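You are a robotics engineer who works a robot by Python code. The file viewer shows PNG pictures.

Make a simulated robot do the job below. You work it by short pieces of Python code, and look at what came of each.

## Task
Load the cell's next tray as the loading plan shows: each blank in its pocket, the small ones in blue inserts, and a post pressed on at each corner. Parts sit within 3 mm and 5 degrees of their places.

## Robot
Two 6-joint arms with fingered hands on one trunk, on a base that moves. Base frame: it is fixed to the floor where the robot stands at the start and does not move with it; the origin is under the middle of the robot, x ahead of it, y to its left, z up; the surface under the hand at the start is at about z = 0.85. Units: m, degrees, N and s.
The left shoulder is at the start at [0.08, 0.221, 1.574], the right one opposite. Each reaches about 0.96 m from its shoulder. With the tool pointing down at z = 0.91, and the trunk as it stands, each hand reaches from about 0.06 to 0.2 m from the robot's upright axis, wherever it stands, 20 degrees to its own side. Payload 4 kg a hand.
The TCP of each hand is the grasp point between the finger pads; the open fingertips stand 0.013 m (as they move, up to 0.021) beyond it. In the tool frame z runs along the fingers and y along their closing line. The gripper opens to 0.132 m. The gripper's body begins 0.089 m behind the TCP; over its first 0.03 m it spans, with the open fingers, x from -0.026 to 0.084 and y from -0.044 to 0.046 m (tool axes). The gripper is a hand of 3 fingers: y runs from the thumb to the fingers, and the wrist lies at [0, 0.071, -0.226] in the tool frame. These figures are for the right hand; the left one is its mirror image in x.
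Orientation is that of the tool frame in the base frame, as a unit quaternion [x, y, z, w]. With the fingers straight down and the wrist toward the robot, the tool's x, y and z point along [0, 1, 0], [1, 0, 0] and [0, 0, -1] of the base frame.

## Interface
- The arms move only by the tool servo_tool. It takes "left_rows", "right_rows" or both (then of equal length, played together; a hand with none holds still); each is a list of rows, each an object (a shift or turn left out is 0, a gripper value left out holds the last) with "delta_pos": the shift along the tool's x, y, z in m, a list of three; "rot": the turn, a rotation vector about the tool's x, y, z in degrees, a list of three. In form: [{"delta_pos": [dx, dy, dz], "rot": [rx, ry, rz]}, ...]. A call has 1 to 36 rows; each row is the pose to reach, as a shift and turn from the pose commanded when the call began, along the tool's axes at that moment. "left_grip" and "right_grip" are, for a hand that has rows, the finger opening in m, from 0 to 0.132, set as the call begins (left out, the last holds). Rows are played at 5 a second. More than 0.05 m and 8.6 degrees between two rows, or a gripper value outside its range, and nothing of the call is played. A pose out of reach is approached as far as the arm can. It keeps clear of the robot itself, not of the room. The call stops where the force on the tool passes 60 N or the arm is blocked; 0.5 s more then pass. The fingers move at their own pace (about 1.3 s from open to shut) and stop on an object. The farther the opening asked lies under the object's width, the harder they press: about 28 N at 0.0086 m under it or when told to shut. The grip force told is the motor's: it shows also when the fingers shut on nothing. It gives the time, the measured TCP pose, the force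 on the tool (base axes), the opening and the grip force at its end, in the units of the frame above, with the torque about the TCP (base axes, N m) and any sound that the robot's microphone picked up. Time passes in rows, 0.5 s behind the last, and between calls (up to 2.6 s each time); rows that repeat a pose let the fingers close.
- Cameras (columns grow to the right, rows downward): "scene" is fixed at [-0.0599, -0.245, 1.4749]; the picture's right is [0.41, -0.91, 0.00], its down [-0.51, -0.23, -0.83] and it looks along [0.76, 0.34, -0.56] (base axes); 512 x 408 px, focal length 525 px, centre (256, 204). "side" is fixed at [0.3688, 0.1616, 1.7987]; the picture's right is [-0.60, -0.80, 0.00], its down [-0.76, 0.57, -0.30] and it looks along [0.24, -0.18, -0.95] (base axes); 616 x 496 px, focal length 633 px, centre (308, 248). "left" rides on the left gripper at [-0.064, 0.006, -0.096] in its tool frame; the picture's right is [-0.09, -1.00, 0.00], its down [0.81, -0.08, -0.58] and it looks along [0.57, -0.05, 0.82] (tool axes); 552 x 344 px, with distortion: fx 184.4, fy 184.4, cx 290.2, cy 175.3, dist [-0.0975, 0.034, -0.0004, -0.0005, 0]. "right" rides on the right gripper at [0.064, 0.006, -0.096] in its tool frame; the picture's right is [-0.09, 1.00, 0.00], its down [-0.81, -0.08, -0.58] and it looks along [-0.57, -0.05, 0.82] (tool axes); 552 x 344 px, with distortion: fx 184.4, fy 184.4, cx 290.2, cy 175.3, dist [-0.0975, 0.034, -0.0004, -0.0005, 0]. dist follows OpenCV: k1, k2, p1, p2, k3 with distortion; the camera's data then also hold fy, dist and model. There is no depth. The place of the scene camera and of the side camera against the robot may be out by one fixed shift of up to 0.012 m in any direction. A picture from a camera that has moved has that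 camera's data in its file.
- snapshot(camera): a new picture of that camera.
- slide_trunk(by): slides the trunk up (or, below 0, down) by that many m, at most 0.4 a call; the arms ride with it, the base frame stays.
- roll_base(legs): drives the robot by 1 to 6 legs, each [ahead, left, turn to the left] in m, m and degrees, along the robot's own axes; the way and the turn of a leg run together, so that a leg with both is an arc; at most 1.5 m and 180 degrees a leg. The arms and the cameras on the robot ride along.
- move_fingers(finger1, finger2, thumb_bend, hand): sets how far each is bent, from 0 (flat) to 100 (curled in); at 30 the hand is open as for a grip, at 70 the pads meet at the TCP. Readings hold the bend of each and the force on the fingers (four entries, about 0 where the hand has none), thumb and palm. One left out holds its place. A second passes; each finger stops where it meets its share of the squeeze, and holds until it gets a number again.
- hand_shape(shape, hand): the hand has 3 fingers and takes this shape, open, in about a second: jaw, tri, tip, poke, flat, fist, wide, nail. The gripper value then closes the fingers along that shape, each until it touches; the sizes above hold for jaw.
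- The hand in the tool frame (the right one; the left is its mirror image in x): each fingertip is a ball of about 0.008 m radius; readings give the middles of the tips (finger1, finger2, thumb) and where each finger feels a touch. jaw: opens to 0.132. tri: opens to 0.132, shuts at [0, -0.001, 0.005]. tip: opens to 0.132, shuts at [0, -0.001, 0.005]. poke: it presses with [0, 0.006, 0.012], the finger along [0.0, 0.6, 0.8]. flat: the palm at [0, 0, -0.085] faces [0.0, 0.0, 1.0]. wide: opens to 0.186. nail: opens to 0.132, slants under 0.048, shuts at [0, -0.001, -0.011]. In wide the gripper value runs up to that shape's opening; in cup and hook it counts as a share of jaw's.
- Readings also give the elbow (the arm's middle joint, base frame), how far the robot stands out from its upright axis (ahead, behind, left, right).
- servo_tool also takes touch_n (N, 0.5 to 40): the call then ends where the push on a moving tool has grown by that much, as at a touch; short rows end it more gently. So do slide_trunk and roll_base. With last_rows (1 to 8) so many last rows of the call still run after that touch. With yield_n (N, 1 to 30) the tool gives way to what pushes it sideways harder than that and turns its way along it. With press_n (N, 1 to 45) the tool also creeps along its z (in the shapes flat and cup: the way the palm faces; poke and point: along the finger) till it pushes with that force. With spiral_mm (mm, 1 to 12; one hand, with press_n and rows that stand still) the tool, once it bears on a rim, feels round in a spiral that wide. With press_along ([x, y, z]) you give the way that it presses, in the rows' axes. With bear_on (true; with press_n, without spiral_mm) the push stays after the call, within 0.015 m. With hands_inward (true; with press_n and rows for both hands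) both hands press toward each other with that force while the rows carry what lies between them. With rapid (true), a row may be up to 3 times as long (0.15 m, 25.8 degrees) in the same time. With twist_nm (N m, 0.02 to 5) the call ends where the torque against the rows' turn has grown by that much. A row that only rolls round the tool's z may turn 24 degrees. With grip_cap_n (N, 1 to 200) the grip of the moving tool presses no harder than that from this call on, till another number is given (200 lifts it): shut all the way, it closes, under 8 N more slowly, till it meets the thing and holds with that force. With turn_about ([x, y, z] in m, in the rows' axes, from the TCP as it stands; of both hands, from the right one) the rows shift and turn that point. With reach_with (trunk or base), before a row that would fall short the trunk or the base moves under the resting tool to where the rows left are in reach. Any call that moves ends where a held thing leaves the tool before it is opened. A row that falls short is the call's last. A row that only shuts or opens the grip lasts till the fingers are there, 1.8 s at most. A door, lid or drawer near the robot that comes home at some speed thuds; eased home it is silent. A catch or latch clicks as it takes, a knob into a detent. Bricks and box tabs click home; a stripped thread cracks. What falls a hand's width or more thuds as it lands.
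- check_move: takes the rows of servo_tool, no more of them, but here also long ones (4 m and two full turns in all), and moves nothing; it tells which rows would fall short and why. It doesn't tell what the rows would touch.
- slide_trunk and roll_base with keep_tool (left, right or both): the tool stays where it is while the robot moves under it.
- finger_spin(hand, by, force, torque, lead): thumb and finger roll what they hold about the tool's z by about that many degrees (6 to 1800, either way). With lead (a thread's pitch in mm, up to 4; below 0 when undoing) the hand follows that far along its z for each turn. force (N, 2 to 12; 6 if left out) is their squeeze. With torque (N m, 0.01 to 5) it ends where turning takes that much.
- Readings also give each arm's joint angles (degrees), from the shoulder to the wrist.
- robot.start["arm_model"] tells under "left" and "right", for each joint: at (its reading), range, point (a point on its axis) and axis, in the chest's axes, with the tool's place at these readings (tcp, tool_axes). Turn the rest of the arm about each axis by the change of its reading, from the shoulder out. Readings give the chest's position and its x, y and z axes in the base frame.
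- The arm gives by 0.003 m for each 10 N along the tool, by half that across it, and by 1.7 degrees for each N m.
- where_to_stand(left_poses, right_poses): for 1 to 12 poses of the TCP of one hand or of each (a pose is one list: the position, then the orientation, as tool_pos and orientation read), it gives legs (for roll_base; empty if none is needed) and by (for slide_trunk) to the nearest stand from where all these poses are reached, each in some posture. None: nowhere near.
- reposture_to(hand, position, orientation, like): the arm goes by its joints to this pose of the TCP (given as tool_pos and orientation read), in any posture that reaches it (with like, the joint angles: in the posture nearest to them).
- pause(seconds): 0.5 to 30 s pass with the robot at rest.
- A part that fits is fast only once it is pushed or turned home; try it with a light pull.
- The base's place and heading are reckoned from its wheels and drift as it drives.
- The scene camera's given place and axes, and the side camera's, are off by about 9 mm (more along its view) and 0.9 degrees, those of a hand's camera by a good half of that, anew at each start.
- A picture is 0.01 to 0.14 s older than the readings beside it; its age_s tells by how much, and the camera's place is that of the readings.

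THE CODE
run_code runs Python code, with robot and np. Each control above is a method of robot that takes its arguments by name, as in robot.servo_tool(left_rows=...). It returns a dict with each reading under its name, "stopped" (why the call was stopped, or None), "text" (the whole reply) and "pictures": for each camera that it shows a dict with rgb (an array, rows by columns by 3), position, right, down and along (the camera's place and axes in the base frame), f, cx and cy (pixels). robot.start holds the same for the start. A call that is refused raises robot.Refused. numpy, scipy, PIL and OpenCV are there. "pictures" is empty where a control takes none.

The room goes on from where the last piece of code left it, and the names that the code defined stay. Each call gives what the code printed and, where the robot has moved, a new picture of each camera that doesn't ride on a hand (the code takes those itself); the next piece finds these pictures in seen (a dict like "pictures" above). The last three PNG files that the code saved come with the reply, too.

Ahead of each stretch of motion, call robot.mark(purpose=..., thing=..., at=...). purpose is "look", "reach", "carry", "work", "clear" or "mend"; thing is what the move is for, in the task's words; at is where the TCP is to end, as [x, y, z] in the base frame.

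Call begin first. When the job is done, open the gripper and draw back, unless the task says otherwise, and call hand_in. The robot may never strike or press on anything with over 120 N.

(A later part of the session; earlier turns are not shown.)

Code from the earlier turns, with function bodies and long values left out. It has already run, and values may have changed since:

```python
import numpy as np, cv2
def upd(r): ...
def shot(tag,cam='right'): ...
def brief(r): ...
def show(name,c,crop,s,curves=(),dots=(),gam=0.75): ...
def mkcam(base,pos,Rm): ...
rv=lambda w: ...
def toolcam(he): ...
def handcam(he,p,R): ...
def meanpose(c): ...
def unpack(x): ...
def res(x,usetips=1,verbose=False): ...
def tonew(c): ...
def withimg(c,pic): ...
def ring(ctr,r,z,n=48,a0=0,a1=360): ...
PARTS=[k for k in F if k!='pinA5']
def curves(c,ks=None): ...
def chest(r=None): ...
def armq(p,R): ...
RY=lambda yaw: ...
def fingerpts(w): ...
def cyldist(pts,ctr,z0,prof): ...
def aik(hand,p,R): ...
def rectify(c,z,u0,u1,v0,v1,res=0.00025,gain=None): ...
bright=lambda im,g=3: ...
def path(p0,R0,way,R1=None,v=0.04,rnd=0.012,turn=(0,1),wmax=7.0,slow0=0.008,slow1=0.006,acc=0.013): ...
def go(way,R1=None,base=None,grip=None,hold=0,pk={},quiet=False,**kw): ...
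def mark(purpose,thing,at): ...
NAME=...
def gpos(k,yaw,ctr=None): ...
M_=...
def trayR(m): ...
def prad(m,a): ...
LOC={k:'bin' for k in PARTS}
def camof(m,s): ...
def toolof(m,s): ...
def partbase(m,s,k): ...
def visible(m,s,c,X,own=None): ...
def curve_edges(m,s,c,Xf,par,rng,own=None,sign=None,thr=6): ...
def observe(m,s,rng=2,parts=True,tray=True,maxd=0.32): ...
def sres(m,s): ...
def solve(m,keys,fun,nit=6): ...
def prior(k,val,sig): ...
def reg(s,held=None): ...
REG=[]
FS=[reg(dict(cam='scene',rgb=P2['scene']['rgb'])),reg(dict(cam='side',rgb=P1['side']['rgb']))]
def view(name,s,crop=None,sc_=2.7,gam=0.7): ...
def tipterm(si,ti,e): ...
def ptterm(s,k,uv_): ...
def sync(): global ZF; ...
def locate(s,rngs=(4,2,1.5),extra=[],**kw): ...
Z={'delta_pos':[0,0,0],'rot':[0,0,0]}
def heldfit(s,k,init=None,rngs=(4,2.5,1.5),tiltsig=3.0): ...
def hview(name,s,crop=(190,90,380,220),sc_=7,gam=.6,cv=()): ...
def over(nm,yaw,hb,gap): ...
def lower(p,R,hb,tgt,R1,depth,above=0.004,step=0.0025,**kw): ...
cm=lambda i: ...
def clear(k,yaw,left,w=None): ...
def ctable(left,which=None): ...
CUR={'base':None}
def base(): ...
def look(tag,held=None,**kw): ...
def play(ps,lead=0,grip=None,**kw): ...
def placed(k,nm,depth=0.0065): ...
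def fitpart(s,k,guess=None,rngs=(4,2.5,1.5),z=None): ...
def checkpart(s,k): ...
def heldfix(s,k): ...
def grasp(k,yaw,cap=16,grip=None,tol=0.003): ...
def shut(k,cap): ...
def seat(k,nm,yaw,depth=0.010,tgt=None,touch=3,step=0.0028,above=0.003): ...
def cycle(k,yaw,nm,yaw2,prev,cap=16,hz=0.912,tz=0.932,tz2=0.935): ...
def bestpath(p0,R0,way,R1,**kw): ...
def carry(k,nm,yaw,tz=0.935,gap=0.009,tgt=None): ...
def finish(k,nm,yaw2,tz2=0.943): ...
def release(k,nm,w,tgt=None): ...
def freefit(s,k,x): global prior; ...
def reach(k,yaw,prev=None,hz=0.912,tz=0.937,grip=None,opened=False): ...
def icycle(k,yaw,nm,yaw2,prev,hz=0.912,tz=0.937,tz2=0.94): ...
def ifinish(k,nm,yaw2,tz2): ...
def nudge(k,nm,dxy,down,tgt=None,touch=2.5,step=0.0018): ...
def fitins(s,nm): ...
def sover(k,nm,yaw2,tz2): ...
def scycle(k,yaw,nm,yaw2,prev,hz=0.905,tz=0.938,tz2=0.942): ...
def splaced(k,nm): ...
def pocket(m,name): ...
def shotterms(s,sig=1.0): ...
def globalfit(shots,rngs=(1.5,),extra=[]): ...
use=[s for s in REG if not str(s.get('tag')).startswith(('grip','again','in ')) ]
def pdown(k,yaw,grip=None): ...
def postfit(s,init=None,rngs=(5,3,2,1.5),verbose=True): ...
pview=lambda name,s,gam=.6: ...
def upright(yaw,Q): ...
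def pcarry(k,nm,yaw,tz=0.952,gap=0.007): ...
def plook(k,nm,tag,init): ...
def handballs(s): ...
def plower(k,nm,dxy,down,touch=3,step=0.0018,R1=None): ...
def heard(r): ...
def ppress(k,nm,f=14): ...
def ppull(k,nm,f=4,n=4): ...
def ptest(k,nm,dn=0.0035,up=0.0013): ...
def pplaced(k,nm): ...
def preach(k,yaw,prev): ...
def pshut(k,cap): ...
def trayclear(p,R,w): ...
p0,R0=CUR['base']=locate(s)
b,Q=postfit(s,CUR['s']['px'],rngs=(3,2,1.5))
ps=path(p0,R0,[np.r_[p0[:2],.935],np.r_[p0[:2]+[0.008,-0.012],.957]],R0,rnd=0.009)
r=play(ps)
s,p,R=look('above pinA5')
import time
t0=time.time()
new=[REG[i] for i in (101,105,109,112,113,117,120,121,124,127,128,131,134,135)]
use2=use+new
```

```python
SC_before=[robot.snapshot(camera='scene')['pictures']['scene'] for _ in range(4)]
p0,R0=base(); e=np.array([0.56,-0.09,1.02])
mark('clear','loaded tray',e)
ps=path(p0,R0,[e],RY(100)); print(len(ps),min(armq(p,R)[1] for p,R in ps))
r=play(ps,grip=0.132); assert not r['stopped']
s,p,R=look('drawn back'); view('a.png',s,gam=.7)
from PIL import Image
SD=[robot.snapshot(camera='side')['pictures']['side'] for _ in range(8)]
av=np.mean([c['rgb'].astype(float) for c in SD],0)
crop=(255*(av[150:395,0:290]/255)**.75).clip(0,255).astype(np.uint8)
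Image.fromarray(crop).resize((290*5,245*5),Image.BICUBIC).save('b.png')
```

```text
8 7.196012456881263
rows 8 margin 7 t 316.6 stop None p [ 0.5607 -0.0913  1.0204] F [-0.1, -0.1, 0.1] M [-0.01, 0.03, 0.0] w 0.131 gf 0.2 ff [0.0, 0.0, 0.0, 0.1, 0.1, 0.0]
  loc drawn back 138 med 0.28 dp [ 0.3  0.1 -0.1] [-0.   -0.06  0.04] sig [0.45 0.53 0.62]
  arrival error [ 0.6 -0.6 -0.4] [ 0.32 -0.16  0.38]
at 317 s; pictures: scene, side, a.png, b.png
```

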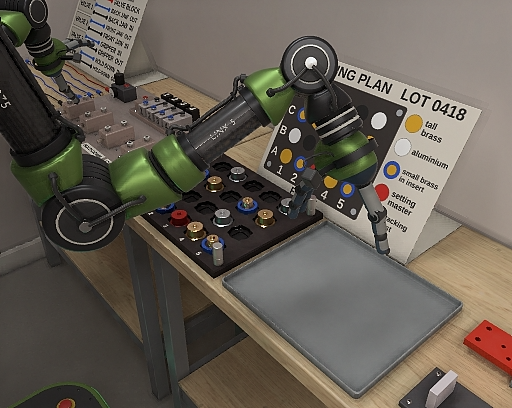

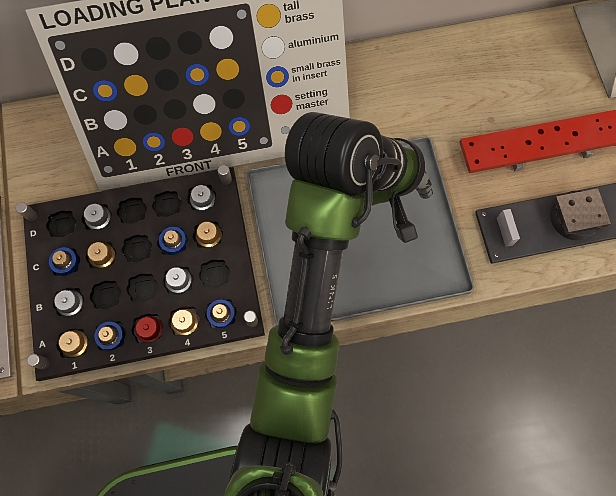

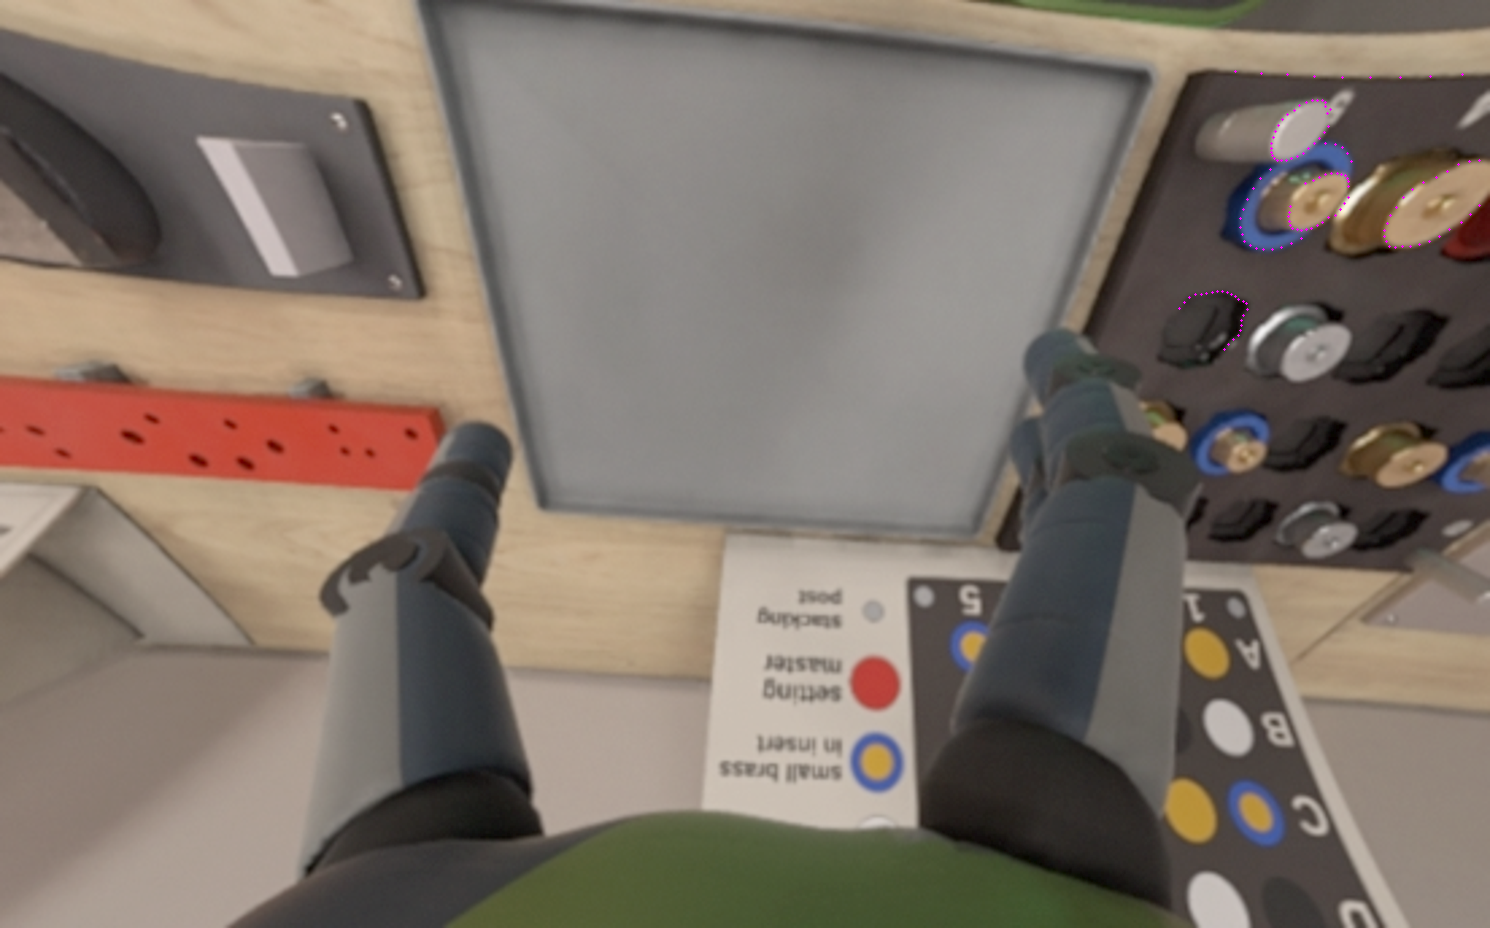

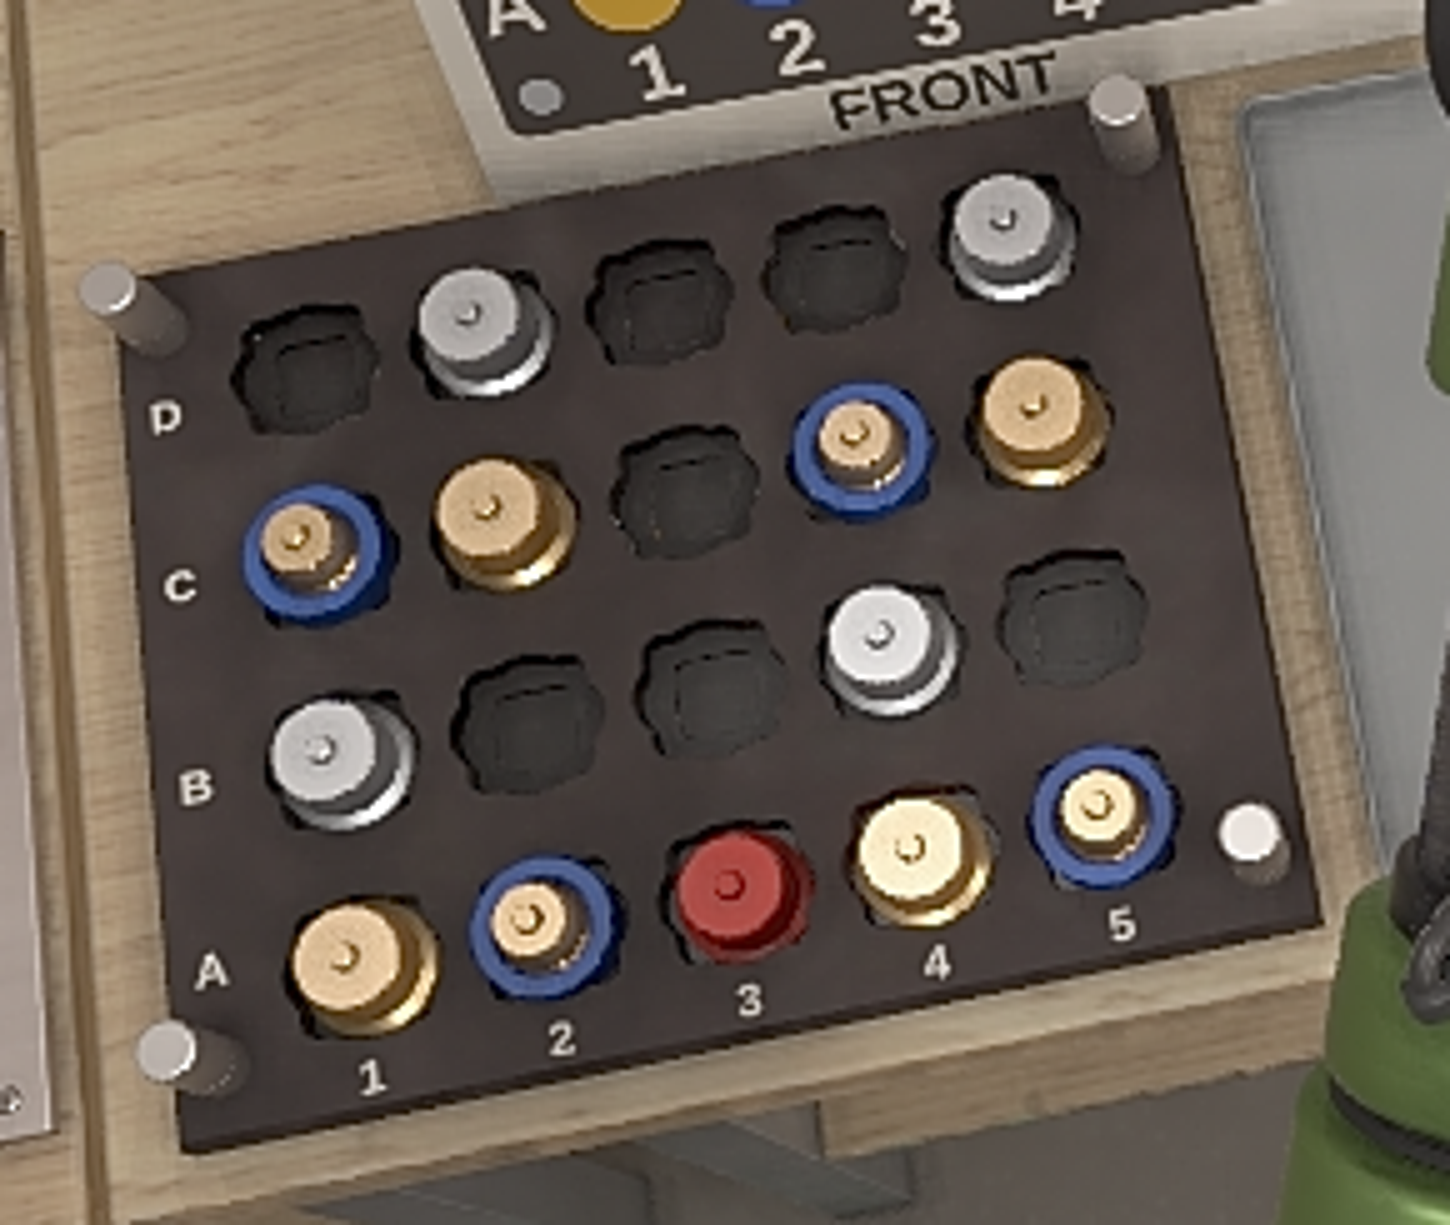

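```python
print({k:(type(v).__name__) for k,v in FS[0].items()})
def fixedshot(cam,pics):
    c=dict(pics[0]); c['rgb']=np.mean([q['rgb'].astype(float) for q in pics],0).round().astype(np.uint8); c['cam']=cam; c['tag']='final '+cam
    return reg(c)
fs_side=fixedshot('side',SD)
SCa=[robot.snapshot(camera='scene')['pictures']['scene'] for _ in range(6)]
fs_scene=fixedshot('scene',SCa)
try:
    for s_,nm in((fs_side,'a.png'),(fs_scene,'b.png')):
        observe(M_,s_,1.5); print(nm,len(s_['obs']),np.median(np.abs(sres(M_,s_))))
except Exception as ex:
    import traceback; traceback.print_exc()
```

```text
{'cam': 'str', 'rgb': 'ndarray', 'id': 'int', 'loc': 'dict', 'held': 'NoneType', 'fl': 'ndarray', 'obs': 'list'}
a.png 30 0.2613286660447854
b.png 29 0.19130599178260943
at 317 s; pictures: none, as the robot has not moved
```

```python
observe.__defaults__=(2,True,True,0.42)
use3=use2+[REG[136],fs_side,fs_scene]; print(REG[136]['tag'])
globalfit(use3,rngs=(1.5,1.5))
for k in PARTS:
    if k[0]=='S':
        i=[j for j in PARTS if j[0]=='I' and LOC[j]==LOC[k]][0]; print(LOC[k],'small - insert',((M_[k+'@']-M_[i+'@'])*1000).round(1))
view('a.png',fs_side,crop=(0,150,290,395),sc_=5); view('b.png',fs_scene,crop=(140,150,340,285),sc_=7)
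```

```text
drawn back
med [0.23 0.19 0.19 0.18 0.2  0.15 0.27 0.21 0.23 0.19 0.24 0.23 0.19 0.25 0.25 0.21 0.22 0.22 0.19 0.21 0.25 0.23 0.22 0.25 0.23 0.27 0.26 0.2  0.24 0.23 0.16
 0.2  0.29 0.2  0.23 0.23 0.23 0.21 0.21 0.23 0.25 0.22 0.29 0.28 0.28 0.27 0.25 0.24 0.24 0.22 0.28 0.24 0.23 0.34 0.3  0.26 0.26 0.38 0.21 0.2  0.24 0.23
 0.25 0.27 0.29 0.23 0.26 0.31 0.33 0.21 0.26 0.26 0.25 0.24 0.22 0.16 0.26 0.3  0.22 0.2  0.26 0.17]
he [-2.3043  7.3498 -9.2337] [0.2917 0.3076 0.0659] [0.1992 0.1597 0.3312]
tray [ 739.88  211.99  868.23 -440.95]; pitch [55.92 64.25]; shape [22.43 -0.64 -0.83 -0.29  0.9  -0.05 -0.27]; pin [155.89 117.65  11.28   3.74]; rim [168.98 169.59 138.2  138.62]; zf [855.85]; dpinA1 [-0.   -0.11]; dpinA5 [-0.09  0.16]; dpinD1 [-0.14 -0.3 ]; dpinD5 [ 0.06 -0.62]; Ttop [15.44 22.06]; Tfl [20.21  3.14]; Ltop [15.57 21.86]; Lfl [20.19  3.2 ]; Mtop [15.44 21.78]; Mfl [20.17 -0.61]; Stop [10.45 18.82]; Sfl [14.    3.21]; Itop [20.76 15.35]; Iin [14.56 14.67]; Ibot [20.66 -0.  ]; Ptop [ 8.83 38.11]; 
L1@ B4 [ 1.5 -0.2 -7.1] [0.2 0.2 0.3]
M@ A3 [-1.9 -0.9 -7. ] [0.2 0.2 0.4]
L2@ B1 [ 0.   0.9 -7.1] [0.2 0.2 0.4]
T4@ A1 [ 0.4 -0.3 -7.5] [0.2 0.2 0.4]
T3@ C2 [ 1.2 -0.1 -7.3] [0.2 0.2 0.4]
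T2@ C5 [ 0.3 -1.  -7.1] [0.2 0.2 0.4]
T1@ A4 [-0.9  0.3 -6.7] [0.2 0.2 0.4]
L4@ D2 [ 0.8 -1.  -7.1] [0.3 0.2 0.4]
L3@ D5 [-1.3 -0.7 -7. ] [0.3 0.2 0.4]
I4@ A2 [-0.2  0.4 -7.5] [0.2 0.2 0.4]
I2@ C1 [ 1.1  0.2 -7.5] [0.3 0.2 0.4]
I1@ A5 [-0.4  0.2 -7.3] [0.2 0.3 0.4]
I3@ C4 [-0.  -0.9 -7.6] [0.2 0.2 0.3]
S3@ C1 [ 0.2 -0.   2.4] [0.3 0.3 0.4]
S2@ A2 [-0.3  0.6  1.7] [0.2 0.2 0.4]
S1@ C4 [-0.6 -2.   1.9] [0.3 0.3 0.4]
S4@ A5 [-0.7 -0.1  1.9] [0.3 0.5 0.6]
P1@ pinD1 [ 0.1 -0.3  2. ] [0.5 0.4 0.4]
P2@ pinA1 [ 0.1 -0.1 -0.1] [1.1 1.  1.6]
P3@ pinD5 [0.  0.4 1.5] [1.  0.6 0.8]
P4@ pinA5 [-0.1 -0.1  2.1] [0.3 0.4 0.6]
C4 small - insert [-0.6 -1.1  9.5]
A2 small - insert [-0.1  0.2  9.2]
C1 small - insert [-0.9 -0.2  9.9]
A5 small - insert [-0.3 -0.3  9.2]
at 317 s; pictures: a.png, b.png
```

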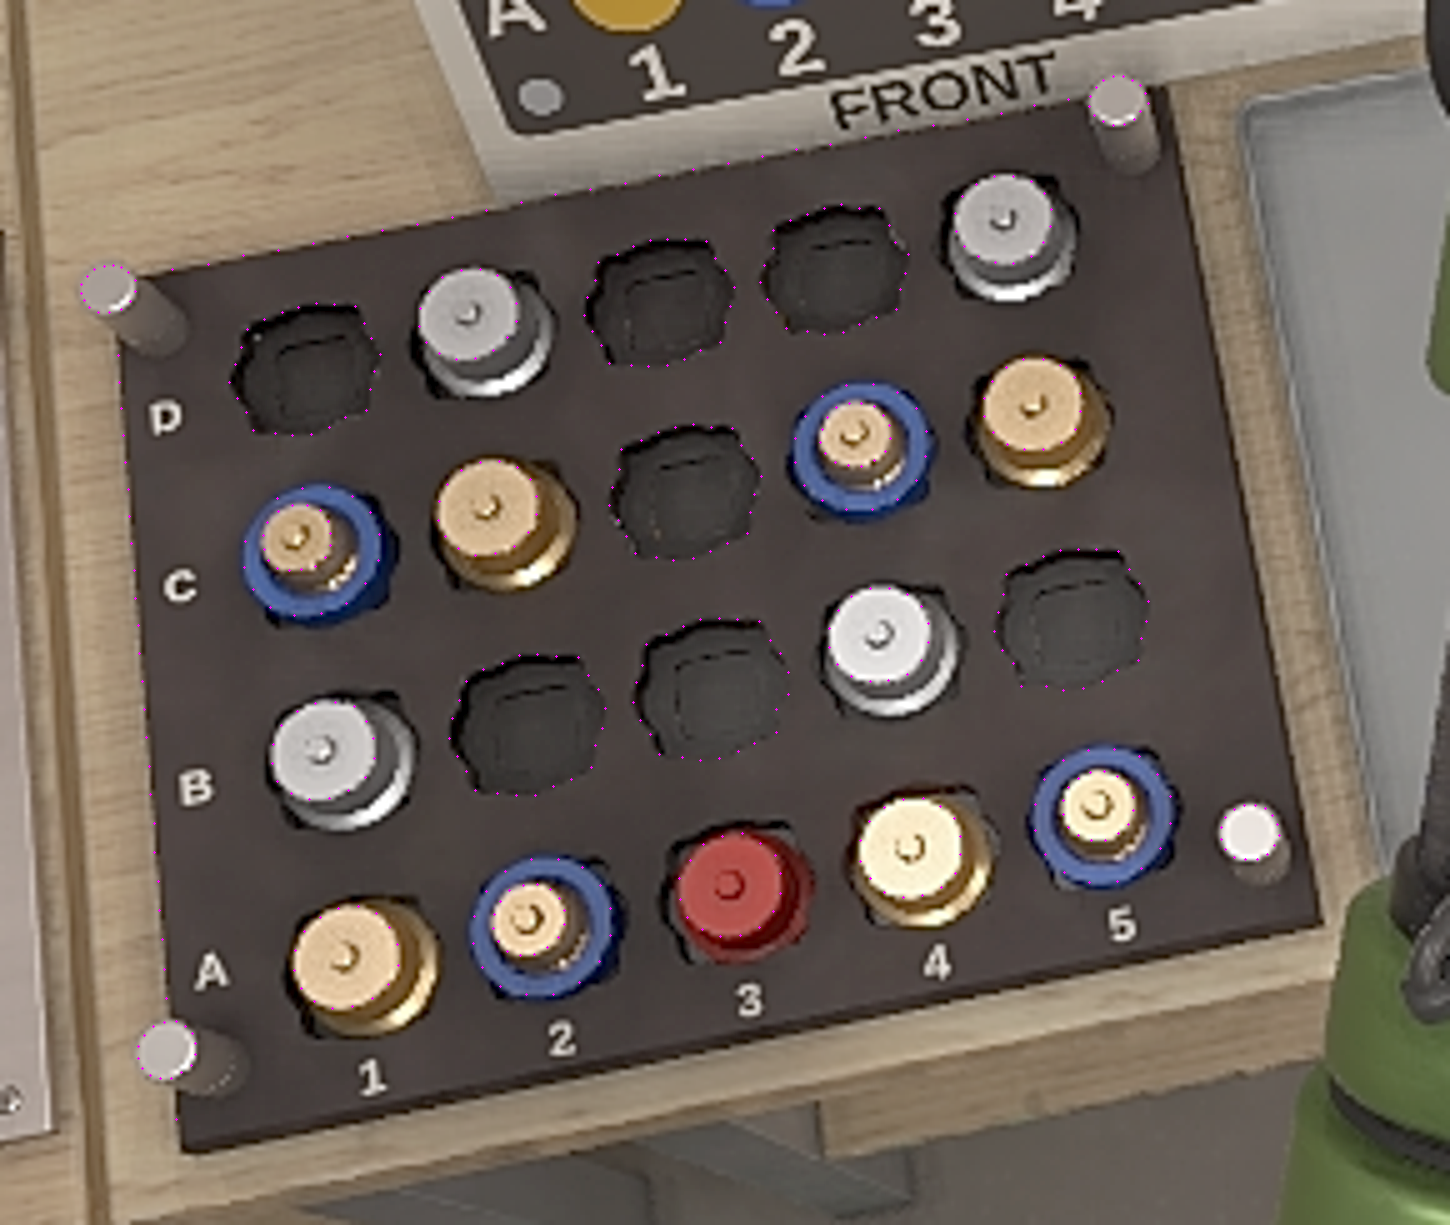

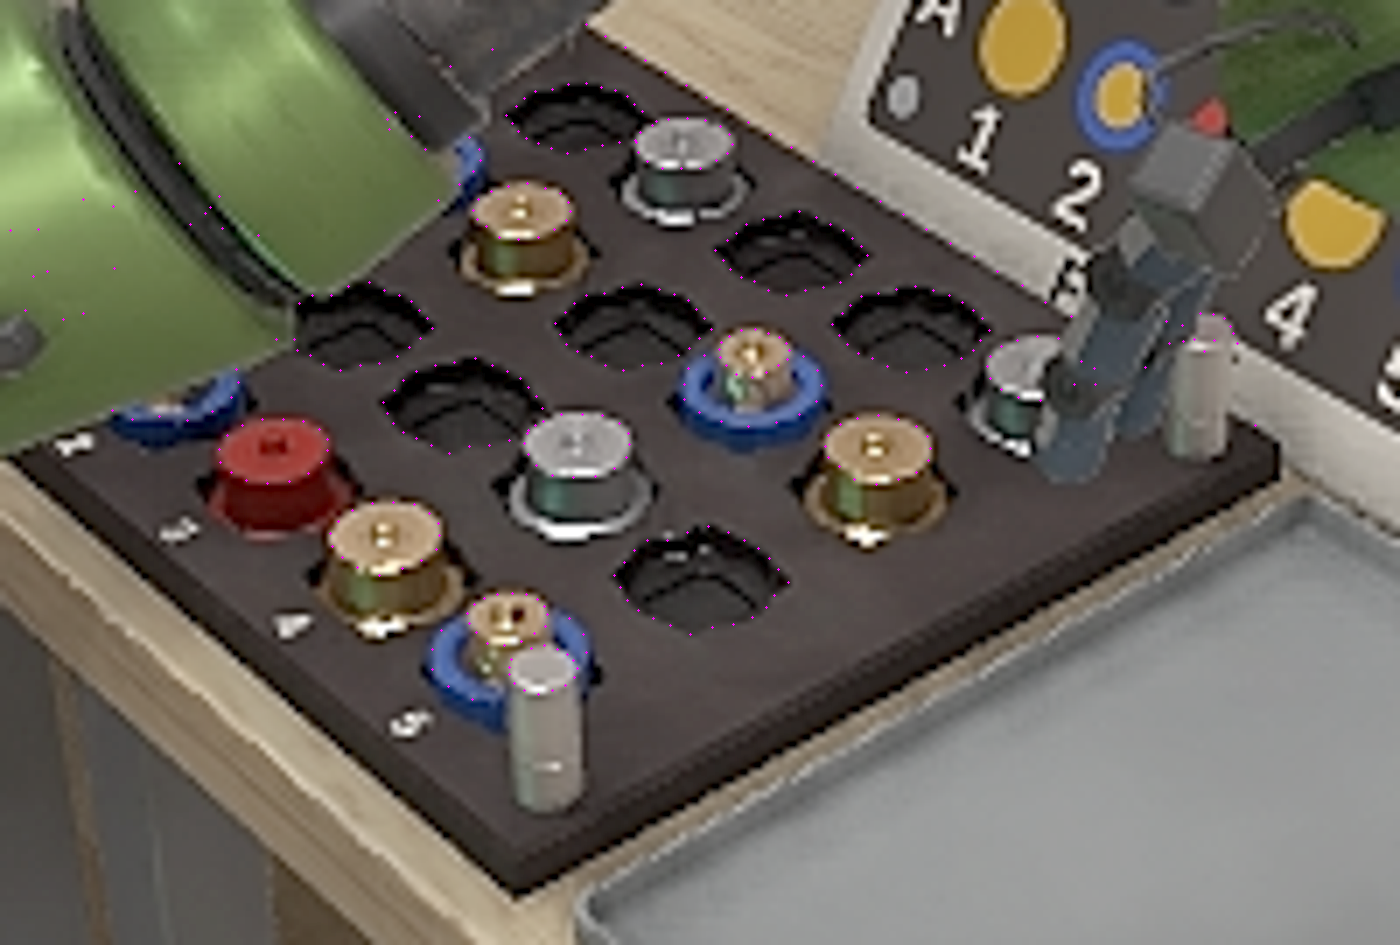

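Request:
hand_in()

```text
Handed in.
```

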